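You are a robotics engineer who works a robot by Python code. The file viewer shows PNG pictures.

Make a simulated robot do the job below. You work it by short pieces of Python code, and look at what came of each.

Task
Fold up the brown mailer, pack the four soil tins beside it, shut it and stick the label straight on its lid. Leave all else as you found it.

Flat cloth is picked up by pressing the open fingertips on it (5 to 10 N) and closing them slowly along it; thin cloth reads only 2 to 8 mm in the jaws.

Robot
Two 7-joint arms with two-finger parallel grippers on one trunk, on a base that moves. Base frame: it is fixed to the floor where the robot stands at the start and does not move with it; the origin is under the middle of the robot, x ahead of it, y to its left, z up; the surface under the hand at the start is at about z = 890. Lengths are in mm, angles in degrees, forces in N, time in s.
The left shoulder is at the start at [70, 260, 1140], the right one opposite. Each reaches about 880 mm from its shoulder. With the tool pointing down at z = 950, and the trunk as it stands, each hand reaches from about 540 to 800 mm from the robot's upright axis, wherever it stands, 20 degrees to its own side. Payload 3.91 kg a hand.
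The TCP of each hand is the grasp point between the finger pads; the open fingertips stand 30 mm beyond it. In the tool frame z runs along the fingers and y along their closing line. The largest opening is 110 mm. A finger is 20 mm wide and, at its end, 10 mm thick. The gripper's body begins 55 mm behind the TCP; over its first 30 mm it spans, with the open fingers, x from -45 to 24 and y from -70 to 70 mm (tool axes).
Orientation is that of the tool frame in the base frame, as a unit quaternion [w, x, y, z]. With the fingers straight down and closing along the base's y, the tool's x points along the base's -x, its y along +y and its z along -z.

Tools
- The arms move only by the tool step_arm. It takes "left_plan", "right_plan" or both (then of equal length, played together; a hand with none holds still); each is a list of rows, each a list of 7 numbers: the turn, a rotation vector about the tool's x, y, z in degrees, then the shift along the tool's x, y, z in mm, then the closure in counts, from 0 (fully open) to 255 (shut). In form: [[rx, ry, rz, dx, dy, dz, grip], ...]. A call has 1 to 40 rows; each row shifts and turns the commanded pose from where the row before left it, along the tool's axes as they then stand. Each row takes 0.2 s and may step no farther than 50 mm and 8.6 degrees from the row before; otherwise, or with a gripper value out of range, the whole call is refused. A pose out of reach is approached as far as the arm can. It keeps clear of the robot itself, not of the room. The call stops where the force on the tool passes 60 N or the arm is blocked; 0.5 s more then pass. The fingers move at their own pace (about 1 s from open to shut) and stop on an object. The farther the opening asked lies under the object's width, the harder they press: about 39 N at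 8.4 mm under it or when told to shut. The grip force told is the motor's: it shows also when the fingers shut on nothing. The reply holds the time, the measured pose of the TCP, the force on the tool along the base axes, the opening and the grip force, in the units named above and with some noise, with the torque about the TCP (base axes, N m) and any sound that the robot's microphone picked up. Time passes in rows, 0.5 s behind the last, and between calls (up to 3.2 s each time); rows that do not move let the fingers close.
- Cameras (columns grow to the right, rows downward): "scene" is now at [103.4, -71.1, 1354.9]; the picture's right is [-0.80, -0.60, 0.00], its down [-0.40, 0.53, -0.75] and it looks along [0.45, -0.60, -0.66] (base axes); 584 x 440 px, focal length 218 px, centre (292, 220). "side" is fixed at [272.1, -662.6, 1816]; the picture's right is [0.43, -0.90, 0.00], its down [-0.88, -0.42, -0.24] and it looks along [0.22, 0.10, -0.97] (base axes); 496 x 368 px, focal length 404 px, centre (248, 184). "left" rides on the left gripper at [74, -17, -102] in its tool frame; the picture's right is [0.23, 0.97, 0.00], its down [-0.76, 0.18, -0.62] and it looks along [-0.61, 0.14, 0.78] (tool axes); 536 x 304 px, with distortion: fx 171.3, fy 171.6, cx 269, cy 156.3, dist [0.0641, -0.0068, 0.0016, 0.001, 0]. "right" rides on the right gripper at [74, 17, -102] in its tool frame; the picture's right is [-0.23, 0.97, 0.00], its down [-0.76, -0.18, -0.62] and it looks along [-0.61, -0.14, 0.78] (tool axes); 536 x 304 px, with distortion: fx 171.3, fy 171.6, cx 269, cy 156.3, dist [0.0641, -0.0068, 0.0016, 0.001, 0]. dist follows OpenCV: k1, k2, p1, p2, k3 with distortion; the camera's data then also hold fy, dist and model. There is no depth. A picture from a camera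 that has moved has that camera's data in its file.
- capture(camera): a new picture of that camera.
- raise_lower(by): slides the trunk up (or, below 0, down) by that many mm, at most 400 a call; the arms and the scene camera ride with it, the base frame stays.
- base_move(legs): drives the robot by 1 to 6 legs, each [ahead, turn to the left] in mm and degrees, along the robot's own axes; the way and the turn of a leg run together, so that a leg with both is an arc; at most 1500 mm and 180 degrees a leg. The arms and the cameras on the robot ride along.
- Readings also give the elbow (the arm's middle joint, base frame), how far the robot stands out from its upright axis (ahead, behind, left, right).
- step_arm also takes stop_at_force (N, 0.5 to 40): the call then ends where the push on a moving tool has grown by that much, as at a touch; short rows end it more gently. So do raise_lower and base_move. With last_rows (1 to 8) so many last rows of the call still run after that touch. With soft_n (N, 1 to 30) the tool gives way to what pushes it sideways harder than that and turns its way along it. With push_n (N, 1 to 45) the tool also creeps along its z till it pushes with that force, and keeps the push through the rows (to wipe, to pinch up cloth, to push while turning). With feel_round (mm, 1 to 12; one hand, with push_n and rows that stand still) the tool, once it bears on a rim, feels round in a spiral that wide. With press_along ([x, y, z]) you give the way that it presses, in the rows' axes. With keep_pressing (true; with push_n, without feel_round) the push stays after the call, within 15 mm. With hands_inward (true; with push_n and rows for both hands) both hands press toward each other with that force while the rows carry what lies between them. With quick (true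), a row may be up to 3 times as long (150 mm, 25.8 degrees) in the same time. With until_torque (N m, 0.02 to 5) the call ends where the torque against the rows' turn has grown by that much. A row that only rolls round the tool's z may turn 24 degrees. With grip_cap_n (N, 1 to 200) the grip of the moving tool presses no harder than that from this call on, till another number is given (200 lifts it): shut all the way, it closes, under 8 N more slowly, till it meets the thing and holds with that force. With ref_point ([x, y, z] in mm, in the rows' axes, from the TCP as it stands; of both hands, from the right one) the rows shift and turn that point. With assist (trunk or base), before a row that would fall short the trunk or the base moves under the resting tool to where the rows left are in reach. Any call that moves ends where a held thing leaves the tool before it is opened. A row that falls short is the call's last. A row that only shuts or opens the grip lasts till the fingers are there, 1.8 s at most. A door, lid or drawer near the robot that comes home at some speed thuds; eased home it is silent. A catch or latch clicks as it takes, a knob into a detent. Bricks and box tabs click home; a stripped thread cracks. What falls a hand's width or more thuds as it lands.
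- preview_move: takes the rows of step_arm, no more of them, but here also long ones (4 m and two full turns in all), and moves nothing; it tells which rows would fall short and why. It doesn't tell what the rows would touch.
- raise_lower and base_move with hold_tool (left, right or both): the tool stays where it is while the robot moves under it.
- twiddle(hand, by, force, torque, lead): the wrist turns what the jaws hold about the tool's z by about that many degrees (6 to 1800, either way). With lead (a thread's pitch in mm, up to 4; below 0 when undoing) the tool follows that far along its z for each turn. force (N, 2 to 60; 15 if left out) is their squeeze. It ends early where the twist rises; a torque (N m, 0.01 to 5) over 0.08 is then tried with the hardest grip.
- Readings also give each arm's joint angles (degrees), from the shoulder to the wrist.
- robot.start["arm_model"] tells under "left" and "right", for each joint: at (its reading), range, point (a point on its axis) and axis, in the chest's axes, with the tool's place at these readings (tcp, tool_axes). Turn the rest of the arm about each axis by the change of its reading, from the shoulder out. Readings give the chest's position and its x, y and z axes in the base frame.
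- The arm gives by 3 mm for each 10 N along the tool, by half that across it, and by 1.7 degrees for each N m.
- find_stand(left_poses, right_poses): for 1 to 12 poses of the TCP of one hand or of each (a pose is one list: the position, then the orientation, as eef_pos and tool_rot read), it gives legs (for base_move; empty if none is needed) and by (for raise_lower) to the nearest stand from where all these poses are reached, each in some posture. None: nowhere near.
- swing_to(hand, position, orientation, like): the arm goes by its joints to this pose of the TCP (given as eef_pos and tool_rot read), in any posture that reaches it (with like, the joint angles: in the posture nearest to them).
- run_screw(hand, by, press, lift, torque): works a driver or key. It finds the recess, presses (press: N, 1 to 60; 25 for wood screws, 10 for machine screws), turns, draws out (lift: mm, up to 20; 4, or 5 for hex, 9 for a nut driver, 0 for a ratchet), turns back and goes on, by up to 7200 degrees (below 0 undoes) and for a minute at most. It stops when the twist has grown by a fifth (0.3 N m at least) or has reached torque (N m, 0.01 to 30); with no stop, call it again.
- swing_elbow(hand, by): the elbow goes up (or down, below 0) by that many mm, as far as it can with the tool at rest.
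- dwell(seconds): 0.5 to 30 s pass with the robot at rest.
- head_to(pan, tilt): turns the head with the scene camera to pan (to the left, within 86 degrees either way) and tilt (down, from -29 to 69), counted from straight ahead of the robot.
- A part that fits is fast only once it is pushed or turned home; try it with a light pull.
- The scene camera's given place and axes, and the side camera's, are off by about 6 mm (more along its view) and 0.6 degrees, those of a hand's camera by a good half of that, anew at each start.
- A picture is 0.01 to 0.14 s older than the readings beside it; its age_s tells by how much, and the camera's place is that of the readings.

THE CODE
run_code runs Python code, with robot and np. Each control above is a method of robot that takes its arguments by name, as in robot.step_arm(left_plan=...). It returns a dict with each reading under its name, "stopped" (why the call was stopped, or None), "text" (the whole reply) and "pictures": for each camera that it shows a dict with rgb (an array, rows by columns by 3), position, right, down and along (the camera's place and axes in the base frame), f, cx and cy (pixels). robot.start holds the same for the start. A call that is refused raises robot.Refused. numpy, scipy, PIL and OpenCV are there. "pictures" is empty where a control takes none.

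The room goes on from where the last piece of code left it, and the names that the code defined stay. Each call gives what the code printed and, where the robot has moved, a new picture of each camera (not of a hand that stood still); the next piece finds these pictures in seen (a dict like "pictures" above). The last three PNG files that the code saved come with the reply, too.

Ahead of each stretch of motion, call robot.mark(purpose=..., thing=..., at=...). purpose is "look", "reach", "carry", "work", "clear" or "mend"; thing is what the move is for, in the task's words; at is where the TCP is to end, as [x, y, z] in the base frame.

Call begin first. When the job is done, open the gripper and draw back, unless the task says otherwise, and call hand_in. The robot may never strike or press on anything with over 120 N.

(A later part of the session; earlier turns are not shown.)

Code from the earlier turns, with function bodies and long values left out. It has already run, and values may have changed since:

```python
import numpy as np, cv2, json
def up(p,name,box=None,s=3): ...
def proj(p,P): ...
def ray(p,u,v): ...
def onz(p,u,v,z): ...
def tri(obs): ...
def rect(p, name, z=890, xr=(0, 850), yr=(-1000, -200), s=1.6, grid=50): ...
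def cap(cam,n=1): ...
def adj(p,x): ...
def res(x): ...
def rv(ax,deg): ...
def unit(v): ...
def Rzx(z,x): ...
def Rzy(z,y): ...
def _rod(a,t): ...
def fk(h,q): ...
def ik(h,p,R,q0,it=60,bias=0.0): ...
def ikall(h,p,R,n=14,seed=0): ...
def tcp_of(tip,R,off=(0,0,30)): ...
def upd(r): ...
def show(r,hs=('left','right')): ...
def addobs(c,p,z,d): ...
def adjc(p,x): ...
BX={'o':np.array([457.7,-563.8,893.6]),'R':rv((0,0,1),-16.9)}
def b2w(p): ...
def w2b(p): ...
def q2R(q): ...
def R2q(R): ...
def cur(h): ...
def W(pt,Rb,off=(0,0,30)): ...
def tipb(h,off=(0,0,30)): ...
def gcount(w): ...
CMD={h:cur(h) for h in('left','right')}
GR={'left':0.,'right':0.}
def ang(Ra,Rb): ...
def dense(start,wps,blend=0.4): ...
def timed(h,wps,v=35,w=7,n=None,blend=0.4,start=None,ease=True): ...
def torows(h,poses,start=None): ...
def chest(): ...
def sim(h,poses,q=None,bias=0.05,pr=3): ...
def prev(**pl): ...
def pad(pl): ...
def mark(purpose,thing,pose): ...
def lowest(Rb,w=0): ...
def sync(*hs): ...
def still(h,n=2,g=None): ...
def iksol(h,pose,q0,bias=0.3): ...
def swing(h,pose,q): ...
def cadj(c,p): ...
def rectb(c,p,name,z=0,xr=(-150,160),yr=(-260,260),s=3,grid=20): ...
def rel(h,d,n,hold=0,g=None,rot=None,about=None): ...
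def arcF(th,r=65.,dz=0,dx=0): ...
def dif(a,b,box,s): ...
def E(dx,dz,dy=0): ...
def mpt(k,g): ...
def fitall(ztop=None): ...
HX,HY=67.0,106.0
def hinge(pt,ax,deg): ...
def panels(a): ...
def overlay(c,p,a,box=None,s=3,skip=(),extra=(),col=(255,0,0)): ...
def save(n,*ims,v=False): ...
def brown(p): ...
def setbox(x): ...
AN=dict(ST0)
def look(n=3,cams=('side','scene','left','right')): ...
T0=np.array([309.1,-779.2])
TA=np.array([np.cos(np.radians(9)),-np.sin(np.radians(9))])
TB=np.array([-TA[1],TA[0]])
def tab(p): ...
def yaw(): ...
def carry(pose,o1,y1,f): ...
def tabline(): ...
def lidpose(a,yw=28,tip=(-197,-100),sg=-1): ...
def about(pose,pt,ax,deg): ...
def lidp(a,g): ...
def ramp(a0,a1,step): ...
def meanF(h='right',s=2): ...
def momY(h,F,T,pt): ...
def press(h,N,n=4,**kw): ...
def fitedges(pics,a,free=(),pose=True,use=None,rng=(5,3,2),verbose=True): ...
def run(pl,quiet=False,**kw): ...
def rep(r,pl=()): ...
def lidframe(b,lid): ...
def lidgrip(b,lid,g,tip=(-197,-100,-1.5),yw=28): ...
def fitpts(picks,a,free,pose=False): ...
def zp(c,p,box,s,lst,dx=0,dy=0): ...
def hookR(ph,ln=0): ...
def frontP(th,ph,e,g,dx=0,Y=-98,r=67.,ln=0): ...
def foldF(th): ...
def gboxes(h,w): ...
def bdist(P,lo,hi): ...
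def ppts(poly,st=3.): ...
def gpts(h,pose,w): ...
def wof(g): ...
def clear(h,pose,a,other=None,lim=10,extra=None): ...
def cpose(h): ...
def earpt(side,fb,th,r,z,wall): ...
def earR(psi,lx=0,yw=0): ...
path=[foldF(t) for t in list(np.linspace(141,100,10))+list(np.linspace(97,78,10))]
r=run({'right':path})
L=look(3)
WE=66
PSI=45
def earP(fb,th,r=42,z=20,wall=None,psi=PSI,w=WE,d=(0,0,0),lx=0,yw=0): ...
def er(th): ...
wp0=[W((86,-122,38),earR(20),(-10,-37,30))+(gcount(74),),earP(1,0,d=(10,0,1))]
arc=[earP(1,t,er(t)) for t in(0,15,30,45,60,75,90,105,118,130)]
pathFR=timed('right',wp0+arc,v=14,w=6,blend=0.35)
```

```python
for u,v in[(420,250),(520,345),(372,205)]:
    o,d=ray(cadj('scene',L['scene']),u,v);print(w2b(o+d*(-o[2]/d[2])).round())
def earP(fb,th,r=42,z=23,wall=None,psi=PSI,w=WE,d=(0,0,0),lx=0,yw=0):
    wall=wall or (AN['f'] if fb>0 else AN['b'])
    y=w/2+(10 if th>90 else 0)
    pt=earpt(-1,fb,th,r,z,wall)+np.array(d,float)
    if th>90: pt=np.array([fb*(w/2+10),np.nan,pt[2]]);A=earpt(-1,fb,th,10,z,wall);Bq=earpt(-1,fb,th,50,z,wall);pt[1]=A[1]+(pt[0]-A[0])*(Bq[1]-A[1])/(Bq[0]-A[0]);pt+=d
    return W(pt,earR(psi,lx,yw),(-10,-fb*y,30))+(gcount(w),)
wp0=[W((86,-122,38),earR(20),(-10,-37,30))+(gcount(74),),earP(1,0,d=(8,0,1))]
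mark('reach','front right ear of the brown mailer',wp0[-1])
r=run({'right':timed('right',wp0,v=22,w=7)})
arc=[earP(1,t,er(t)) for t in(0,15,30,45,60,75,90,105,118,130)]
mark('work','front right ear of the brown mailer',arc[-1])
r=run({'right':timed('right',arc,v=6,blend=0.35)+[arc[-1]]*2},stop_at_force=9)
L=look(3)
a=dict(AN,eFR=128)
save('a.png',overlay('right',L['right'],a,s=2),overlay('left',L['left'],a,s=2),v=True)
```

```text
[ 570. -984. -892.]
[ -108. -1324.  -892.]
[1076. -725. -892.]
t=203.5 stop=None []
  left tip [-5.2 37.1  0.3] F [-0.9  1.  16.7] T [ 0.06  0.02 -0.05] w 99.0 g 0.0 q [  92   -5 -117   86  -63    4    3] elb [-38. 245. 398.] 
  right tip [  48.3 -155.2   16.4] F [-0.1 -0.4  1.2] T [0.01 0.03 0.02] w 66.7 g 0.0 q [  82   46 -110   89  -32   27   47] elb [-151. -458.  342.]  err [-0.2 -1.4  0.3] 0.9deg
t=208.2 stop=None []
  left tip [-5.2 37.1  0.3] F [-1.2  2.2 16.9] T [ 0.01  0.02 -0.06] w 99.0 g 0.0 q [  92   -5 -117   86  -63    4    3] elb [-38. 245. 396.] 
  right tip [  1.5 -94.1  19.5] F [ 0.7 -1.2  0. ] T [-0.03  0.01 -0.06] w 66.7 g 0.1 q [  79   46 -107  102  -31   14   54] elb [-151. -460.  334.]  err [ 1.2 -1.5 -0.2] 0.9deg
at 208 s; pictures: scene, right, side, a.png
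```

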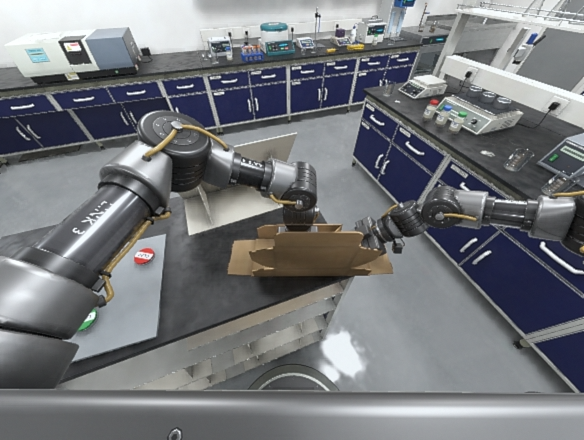

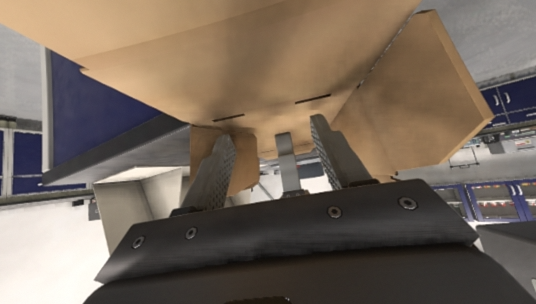

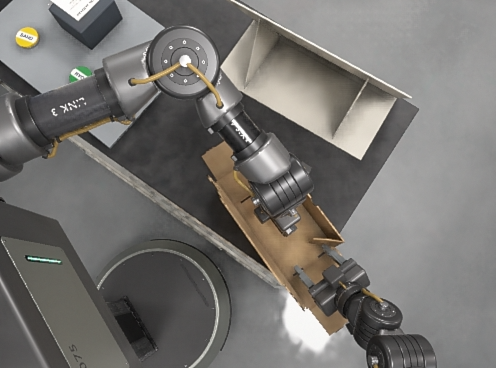

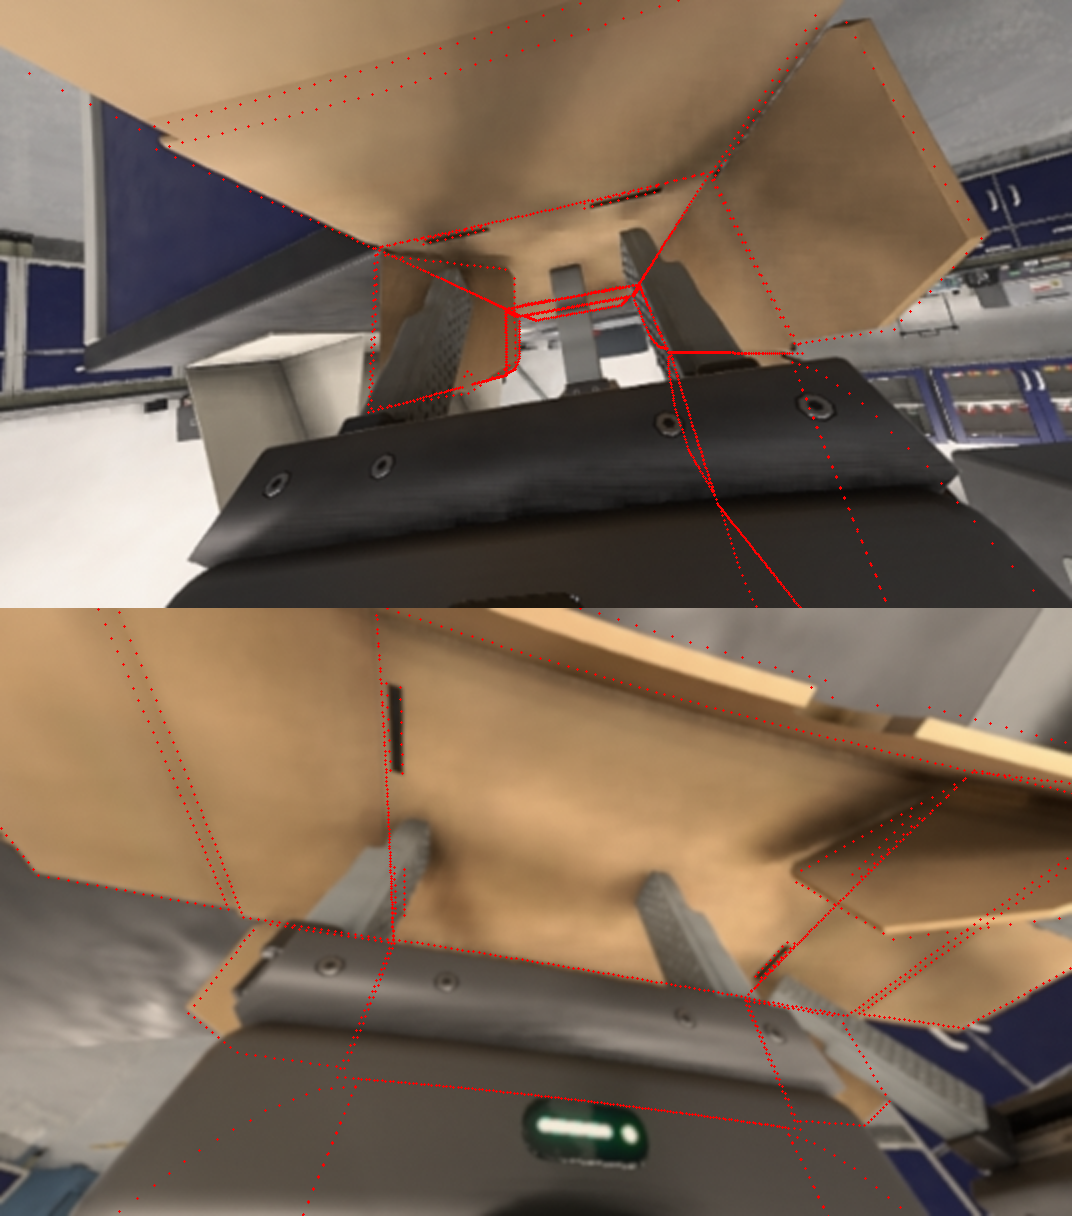

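```python
def RP(x,y,z=23,psi=PSI,w=WE): return W((x,y,z),earR(psi),(-10,w/2,30))+(gcount(w),)
wpB=[RP(-36,-135,25),RP(-48,-180),RP(-86,-182),RP(-84,-147,22)]
pA=timed('right',wpB,v=20,blend=0.4)
arcB=[earP(-1,t,er(t)) for t in(0,15,30,45,60,75,90,105,118,130,140)]
pB=timed('right',arcB,v=6,blend=0.35,start=pA[-1])
a=dict(AN,eFR=65)
for i,ps in enumerate(pA):
    if i>3:print(i,w2b(ps[0]+ps[1]@[-10,wof(ps[2])/2,30]).round(),clear('right',ps,a,cpose('left'),12))
for t,ps in zip((0,15,30,45,60,75,90,105,118,130,140),arcB):print(t,w2b(ps[0]+ps[1]@[-10,wof(ps[2])/2,30]).round(),clear('right',ps,dict(AN,eBR=t,eFR=max(65,t)),cpose('left'),14))
print(len(pA),len(pB));prev(right=pA+pB[::2]+[pB[-1]]);
```

```text
4 [ -44. -164.   24.] ['oR/f+ 10', 'iR/f- 10']
5 [ -56. -179.   23.] ['iR/f+ 9']
6 [ -75. -181.   23.] ['iR/f- 9']
7 [ -85. -167.   23.] ['oR/f- 10', 'iR/f- 8']
8 [ -84. -153.   22.] ['eBR/f+ 10', 'oR/f- 8']
9 [ -84. -147.   22.] ['eBR/f+ 8', 'oR/f- 8']
0 [ -74. -146.   22.] ['eBR/f+ -1', 'oR/f- 8']
15 [ -64. -146.   24.] ['eBR/f+ 3', 'oR/f- 10']
30 [ -53. -142.   26.] ['eFR/f- 11', 'eBR/f+ 4', 'oR/f+ 12']
45 [ -44. -136.   28.] ['eFR/f- 8', 'eBR/f+ 4', 'oR/f+ 14']
60 [ -39. -127.   29.] ['eFR/f- 3', 'eBR/f+ 4', 'dR/body 13']
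75 [ -36. -117.   30.] ['eFR/f- 2', 'eBR/f+ 4', 'dR/body 14']
90 [ -35. -107.   30.] ['eFR/f- 3', 'eBR/f+ 3', 'dR/body 14']
105 [ -33. -100.   30.] ['eFR/f- 3', 'eBR/f+ 4']
118 [-33. -92.  29.] ['eFR/f- 3', 'eBR/f+ 3']
130 [-33. -84.  28.] ['eFR/f- 3', 'eBR/f+ 4']
140 [-33. -75.  28.] ['base/f- 14', 'eFR/f- 2', 'eBR/f+ 4']
10 20
every row is in reach
at 208 s; pictures: scene, side
```

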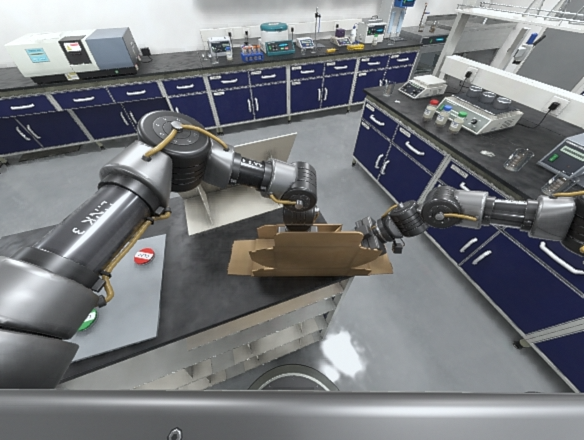

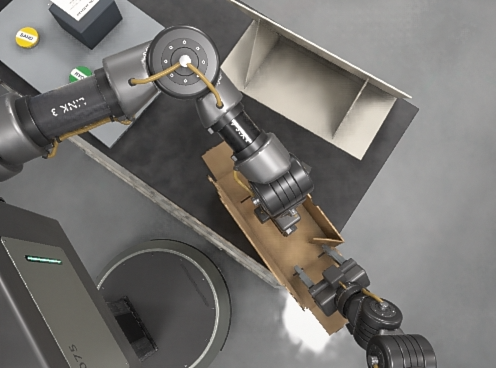

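```python
mark('reach','back right ear of the brown mailer',pA[-1])
r=run({'right':timed('right',wpB,v=16,blend=0.4)})
L=look(3)
a=dict(AN,eFR=65)
x,a=fitedges({'side':L['side'],'right':L['right'],'left':L['left']},a,free=('f','eFR'),pose=False)
save('a.png',overlay('right',L['right'],a,s=2),overlay('left',L['left'],a,s=2),v=True)
save('b.png',overlay('side',L['side'],a,(230,170,400,350),s=5))
```

```text
t=211.1 stop=None []
  left tip [-5.2 37.1  0.3] F [-0.2  0.4 18.2] T [ 0.03  0.01 -0.11] w 99.0 g 0.1 q [  92   -5 -117   86  -63    4    3] elb [-35. 249. 399.] 
  right tip [ -51.  -155.5   14.6] F [ 0.3 -0.5  0.3] T [0.   0.01 0.  ] w 66.7 g 0.1 q [  78   57 -110  110  -30   14   48] elb [-203. -510.  341.]  err [-0.3 -1.2 -0.2] 0.8deg
pose [ 425.92 -682.17  -28.52] {'f': 75.3, 'eFR': 59.6} n [('side', 147), ('right', 83), ('left', 34)] med 1.31
at 211 s; pictures: scene, right, side, a.png, b.png
```

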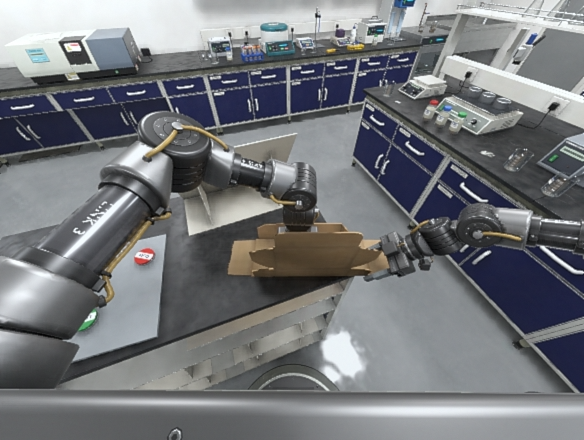

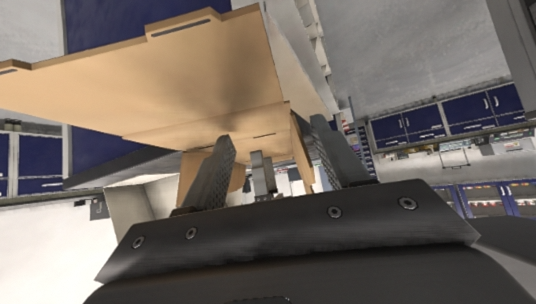

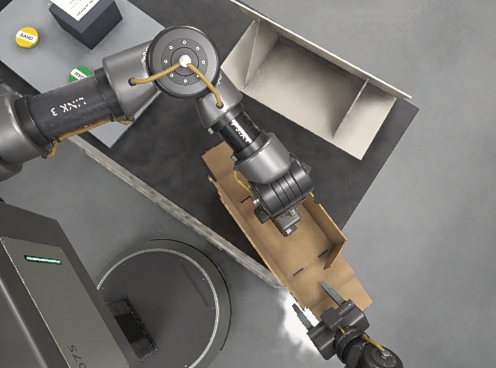

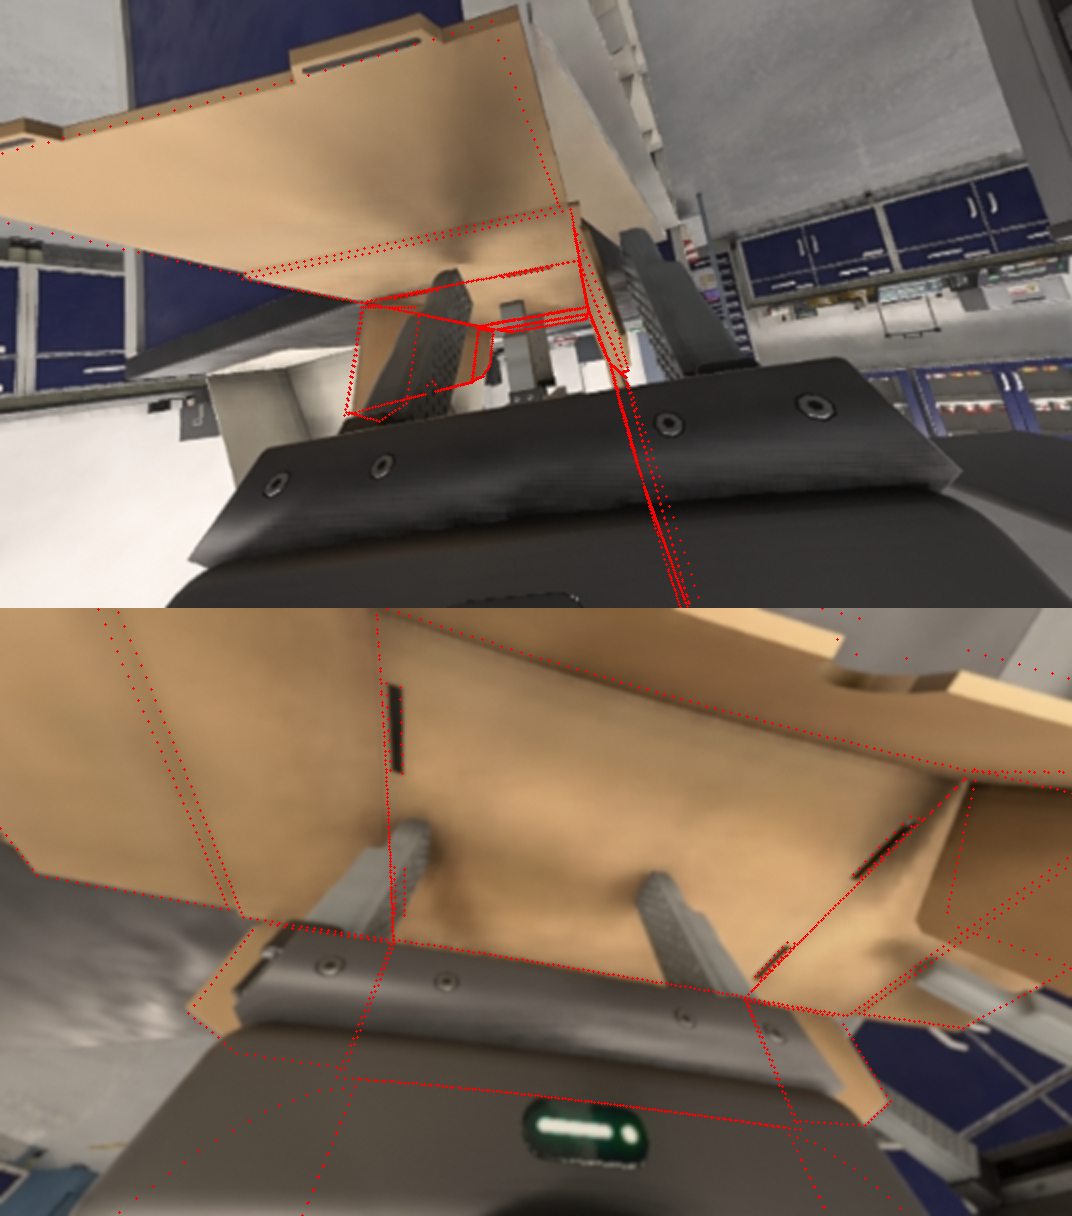

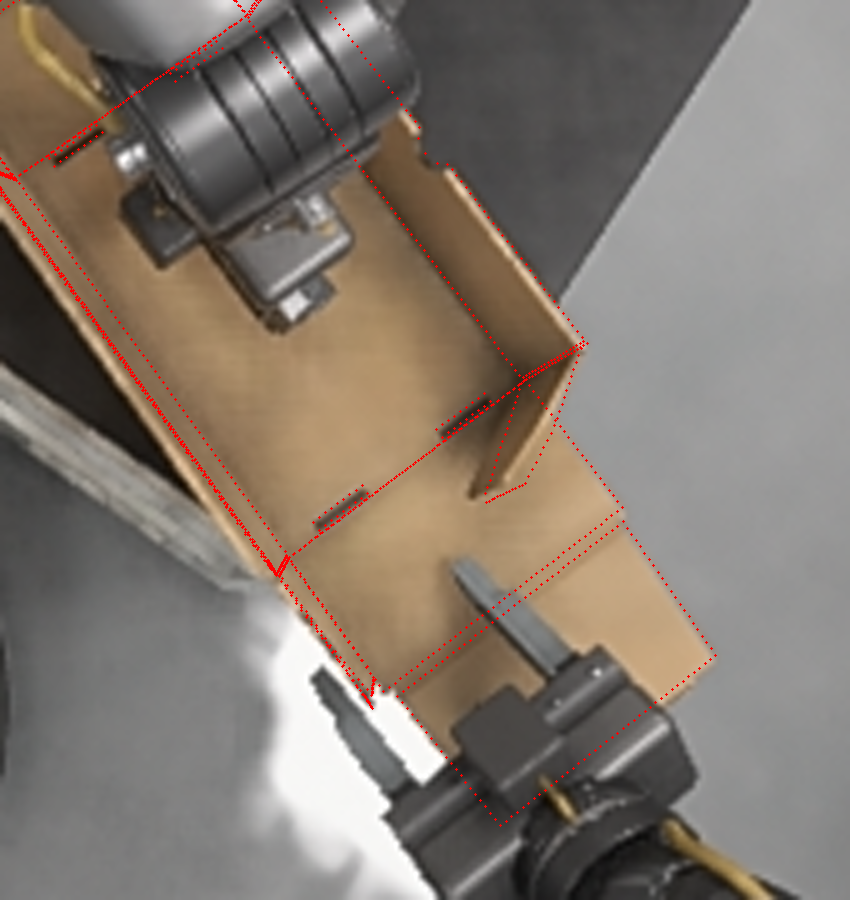

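```python
AN.update(f=78,eFR=65)
arcB=[earP(-1,t,er(t)) for t in(0,15,30,45,60,75,90,105,118,130,140,145)]
mark('work','right ears of the brown mailer',arcB[-1])
r=run({'right':timed('right',arcB,v=6,blend=0.35)+[arcB[-1]]*3},stop_at_force=9)
L=look(3)
a=dict(AN,eFR=142,eBR=142)
x,a=fitedges({'side':L['side'],'right':L['right'],'left':L['left']},a,free=('f','eFR','eBR','b'),pose=False)
save('a.png',overlay('right',L['right'],a,s=2),overlay('left',L['left'],a,s=2),v=True)
save('b.png',overlay('side',L['side'],a,(230,170,400,350),s=5))
```

```text
t=216.7 stop=None []
  left tip [-5.2 37.1  0.3] F [-0.8 -0.2 15.1] T [ 0.01  0.   -0.08] w 99.0 g 0.1 q [  92   -5 -117   86  -63    4    3] elb [-37. 246. 397.] 
  right tip [  1.7 -78.   20.4] F [-0.3 -2.4  0.7] T [-0.01 -0.   -0.02] w 66.6 g 0.1 q [  79   44 -107  103  -30   12   56] elb [-143. -449.  329.]  err [ 1.4 -2.5  0.5] 0.9deg
pose [ 425.92 -682.17  -28.52] {'f': 75.1, 'eFR': 152.1, 'eBR': 144.9, 'b': 78.3} n [('side', 419), ('right', 115), ('left', 28)] med 1.35
at 217 s; pictures: scene, right, side, a.png, b.png
```

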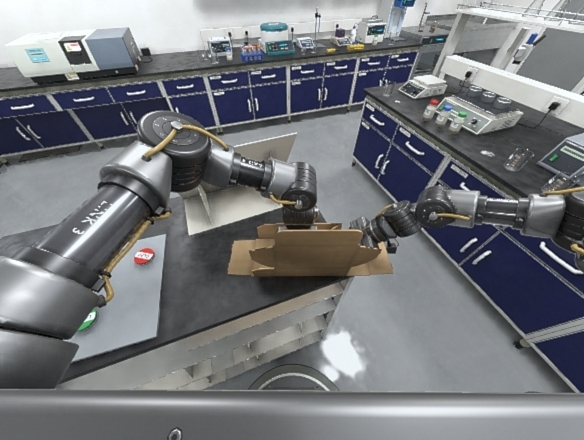

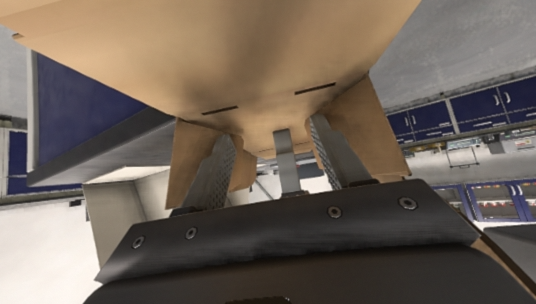

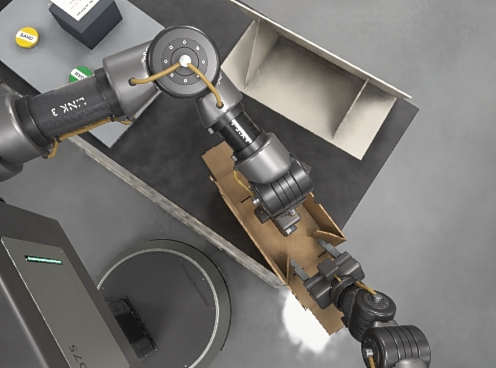

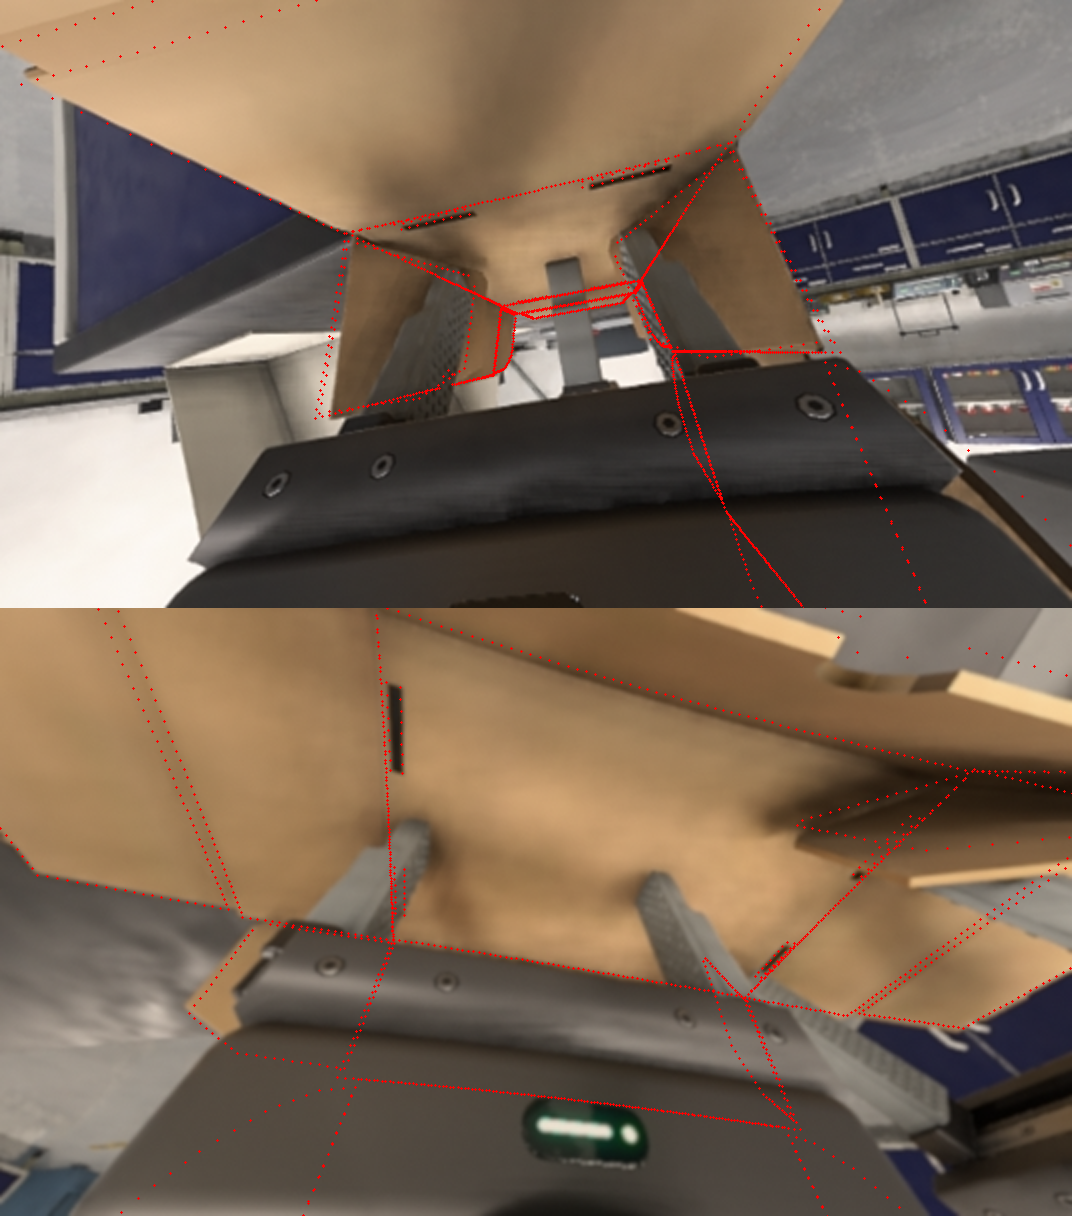

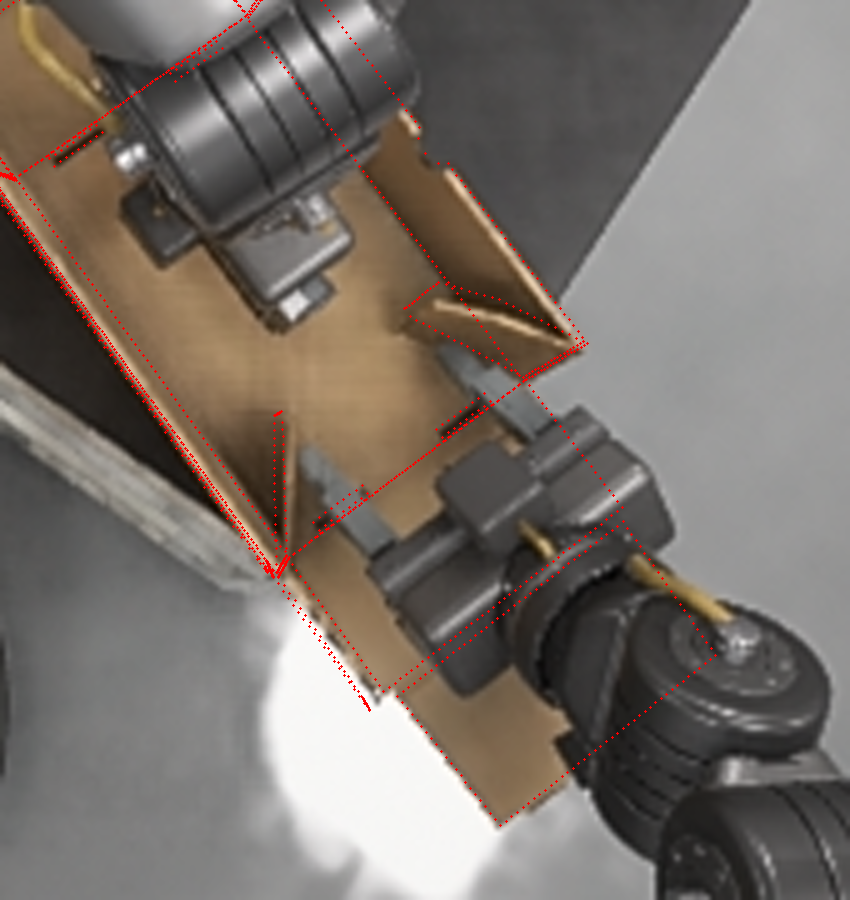

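```python
r=run({'right':rel('right',(0,8,0),4,hold=4,g=gcount(73))},stop_at_force=5)
L=look(3)
a=dict(AN,eFR=150,eBR=150)
save('a.png',overlay('right',L['right'],a,s=2),overlay('left',L['left'],a,s=2),v=True)
save('b.png',overlay('side',L['side'],a,(230,170,400,350),s=5))
```

```text
t=219.0 stop=None []
  left tip [-5.2 37.1  0.3] F [ 0.3 -0.1 16. ] T [ 0.01 -0.03 -0.05] w 99.0 g 0.1 q [  92   -5 -117   86  -63    4    3] elb [-37. 246. 397.] 
  right tip [ -0.2 -68.5  20. ] F [ 0.1 -1.7  0.4] T [ 0.02 -0.02 -0.01] w 72.4 g 0.0 q [  79   43 -107  103  -30   11   56] elb [-138. -447.  329.]  err [-0.5 -1.   0.1] 0.9deg
at 219 s; pictures: scene, right, side, a.png, b.png
```

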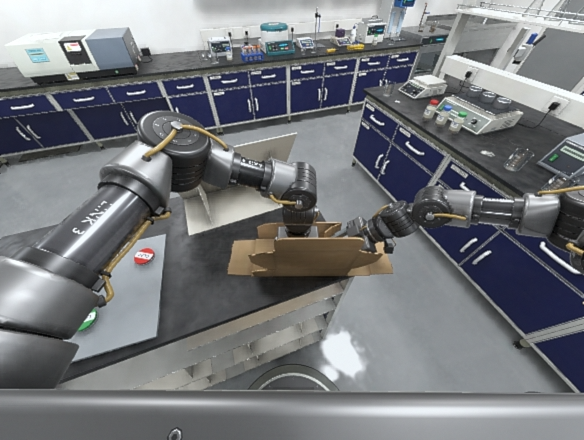

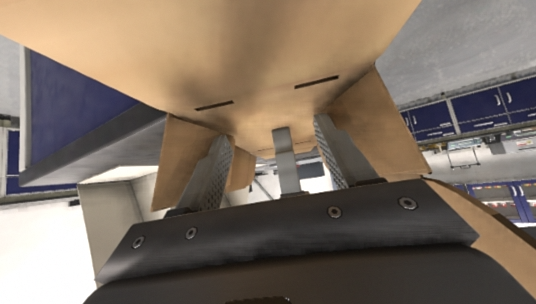

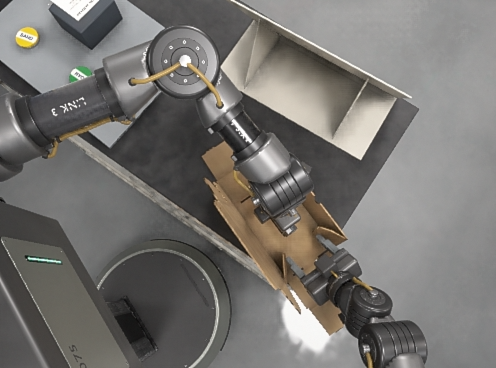

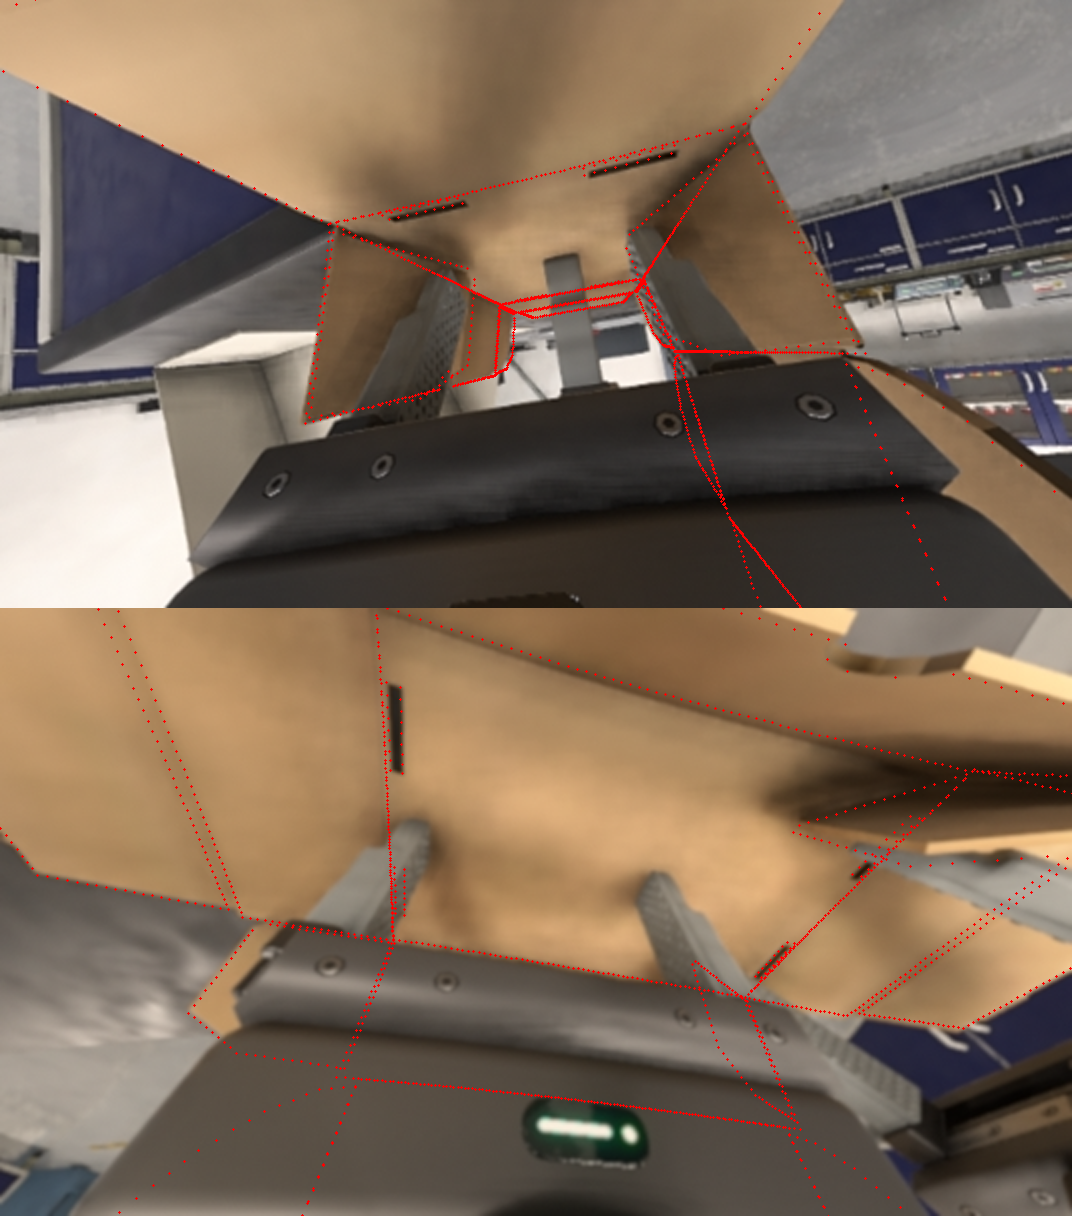

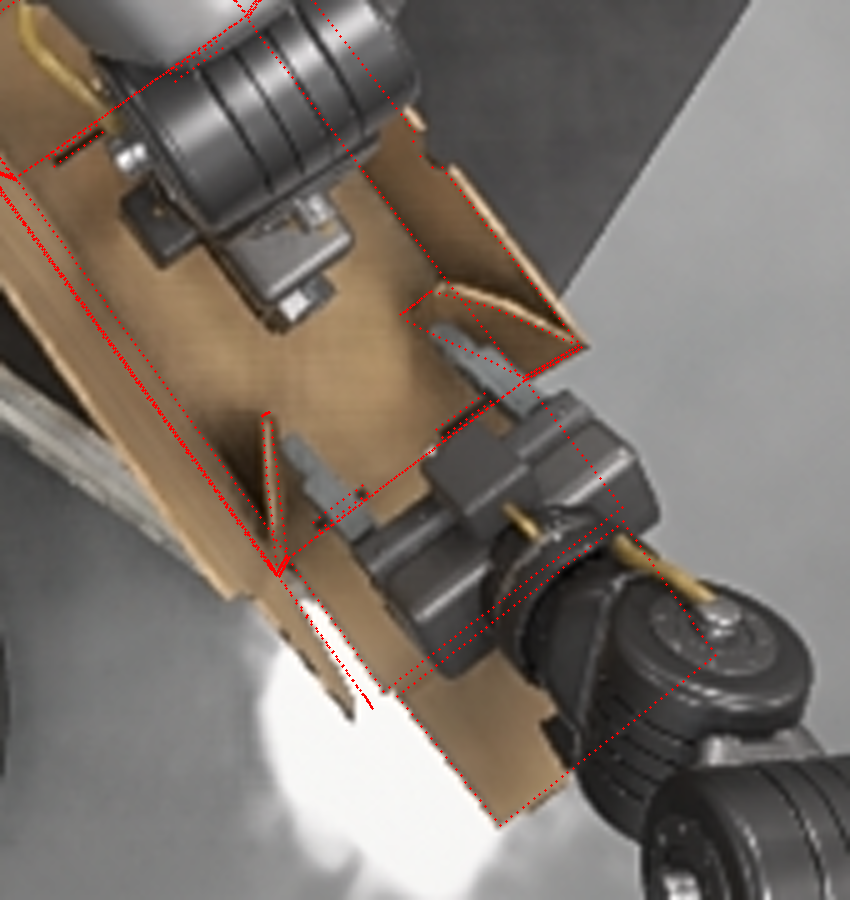

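```python
r=robot.dwell(seconds=8);upd(r)
p0=rel('right',(0,-52,0),1)[0]
mark('work','right ears of the brown mailer',p0)
ys=[-2,-6,-12,-18,-24,-29,-33,-36,-38.5,-41,-43,-45,-47,-49,-51,-53,-55]
r=run({'right':[rel('right',(0,y,0),1)[0] for y in ys]})
L=look(3)
a=dict(AN,eFR=86,eBR=86,f=76,b=76)
x,a=fitedges({'side':L['side'],'right':L['right'],'left':L['left']},a,free=('f','eFR','eBR','b','lid'),pose=False)
save('a.png',overlay('right',L['right'],a,s=2),overlay('left',L['left'],a,s=2),v=True)
save('b.png',overlay('side',L['side'],a,(230,170,400,350),s=5))
```

```text
t=231.0 stop=None []
  left tip [-5.2 37.1  0.3] F [-0.9  0.4 17.7] T [ 0.04  0.06 -0.06] w 99.0 g 0.1 q [  92   -5 -117   86  -63    4    3] elb [-37. 247. 399.] 
  right tip [   0.5 -122.8   19.7] F [-0.4 -0.3 -0.5] T [-0.    0.02 -0.04] w 72.4 g 0.1 q [  80   49 -109  101  -30   17   52] elb [-162. -474.  339.]  err [ 0.1 -0.4 -0.2] 1.0deg
pose [ 425.92 -682.17  -28.52] {'f': 70.8, 'eFR': 81.6, 'eBR': 86.5, 'b': 78.3, 'lid': 3.4} n [('side', 122), ('right', 113), ('left', 24)] med 0.96
at 231 s; pictures: scene, right, side, a.png, b.png
```

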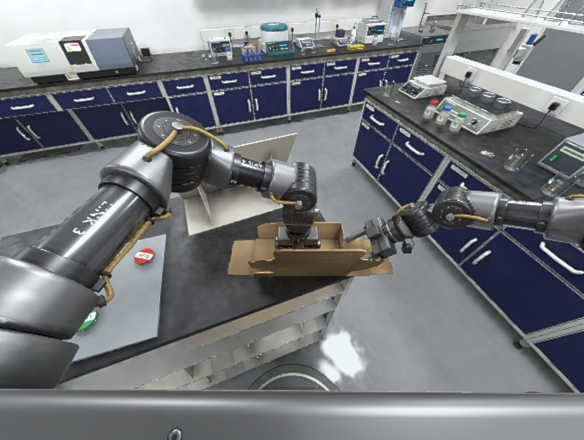

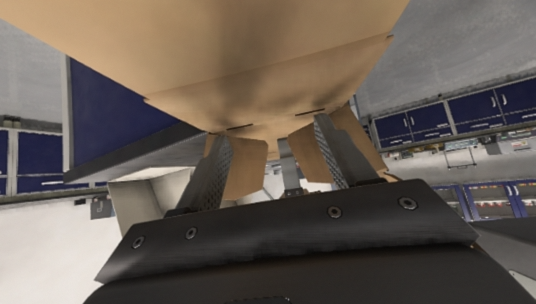

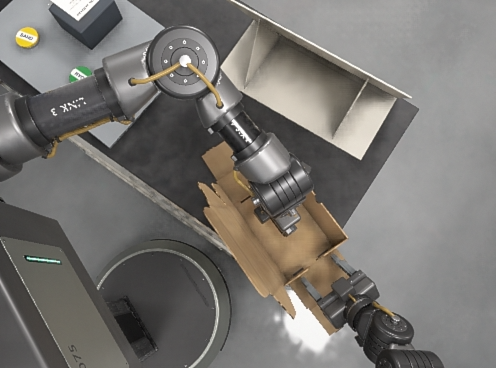

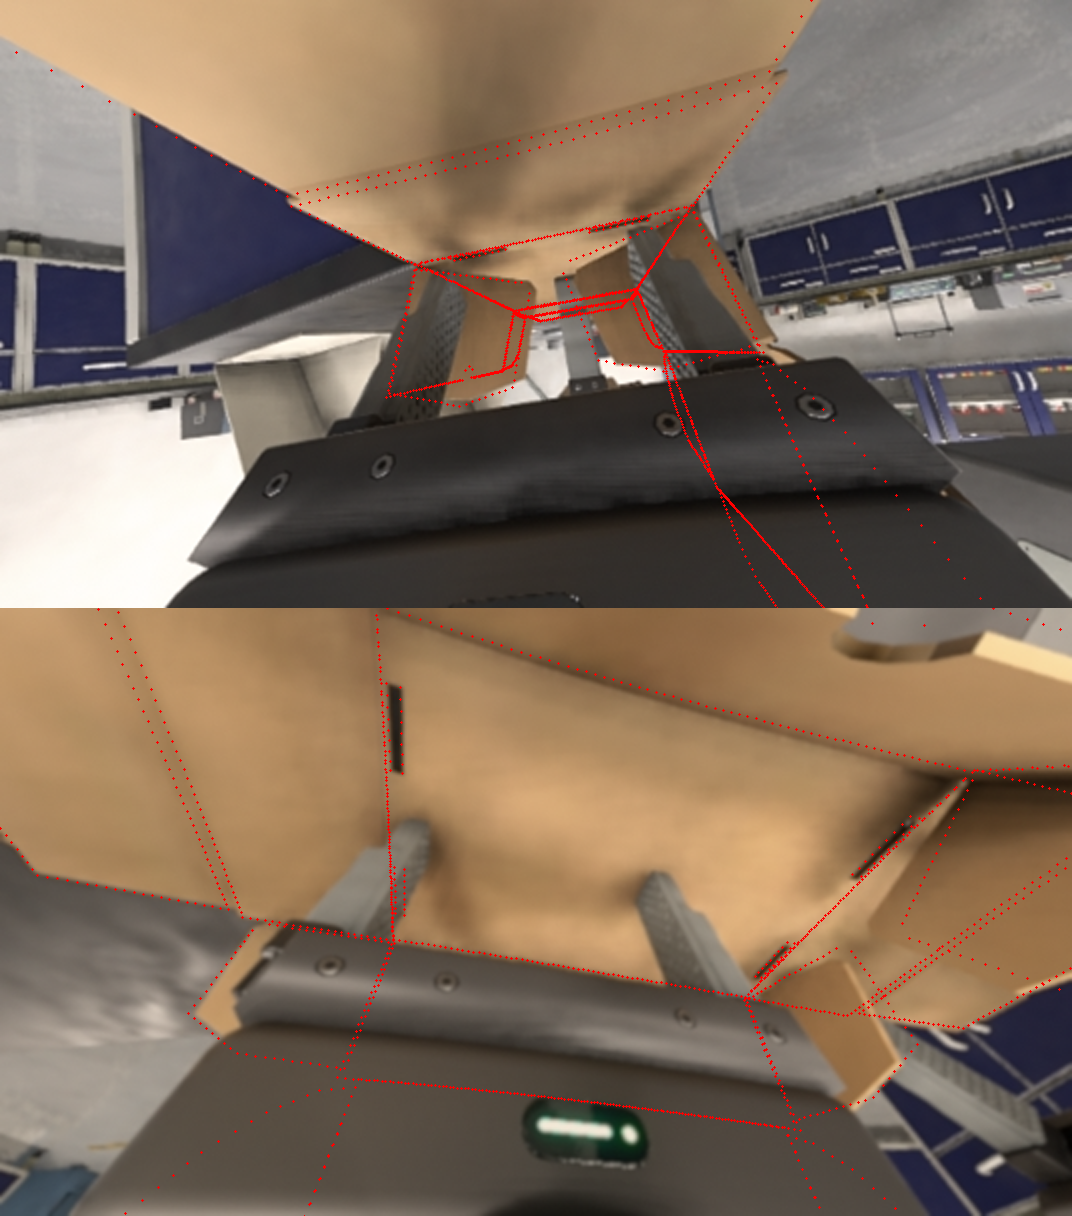

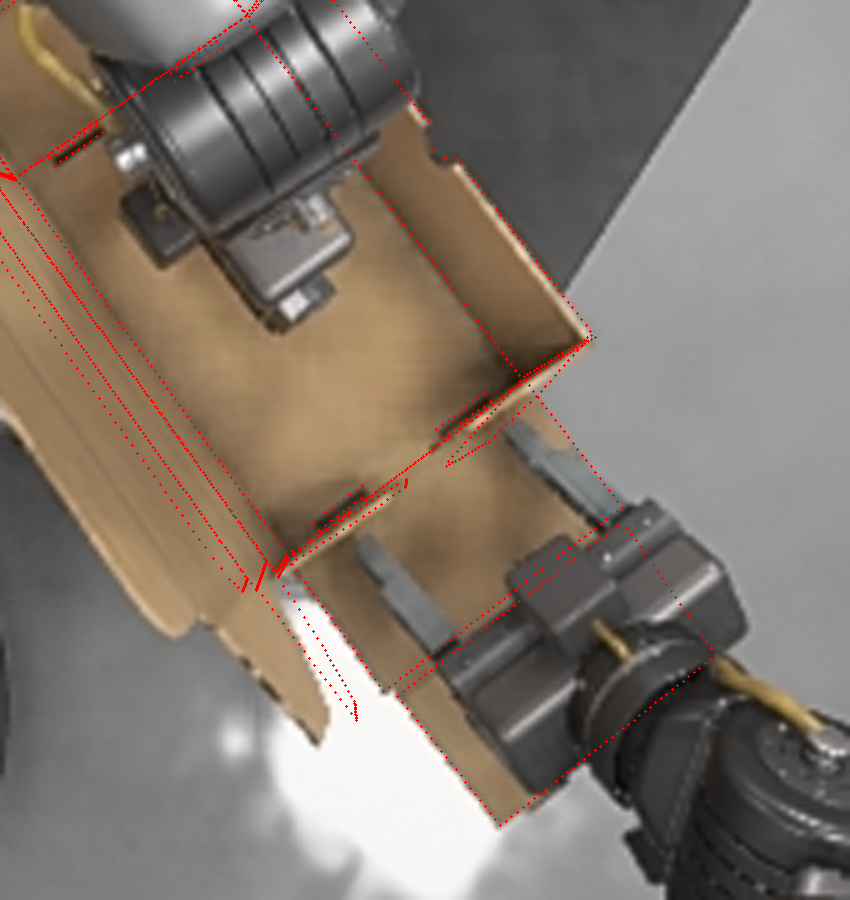

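```python
a=dict(AN,eFR=88,eBR=88,f=72,b=71,lid=2)
x,a=fitedges({'side':L['side'],'right':L['right'],'left':L['left'],'scene':L['scene']},a,free=('f','eFR','eBR','b','lid'),pose=False,rng=(3,2,1.5))
save('a.png',overlay('right',L['right'],a,(160,60,420,230),s=4),overlay('left',L['left'],a,(276,0,536,270),s=4),v=True)
save('b.png',overlay('side',L['side'],a,(190,140,370,345),s=5))
save('c.png',overlay('scene',L['scene'],a,(215,200,415,300),s=5))
```

```text
pose [ 425.92 -682.17  -28.52] {'f': 70.7, 'eFR': 82.6, 'eBR': 73.6, 'b': 76.9, 'lid': -3.4} n [('side', 196), ('right', 102), ('left', 18), ('scene', 223)] med 0.86
at 231 s; pictures: a.png, b.png, c.png
```

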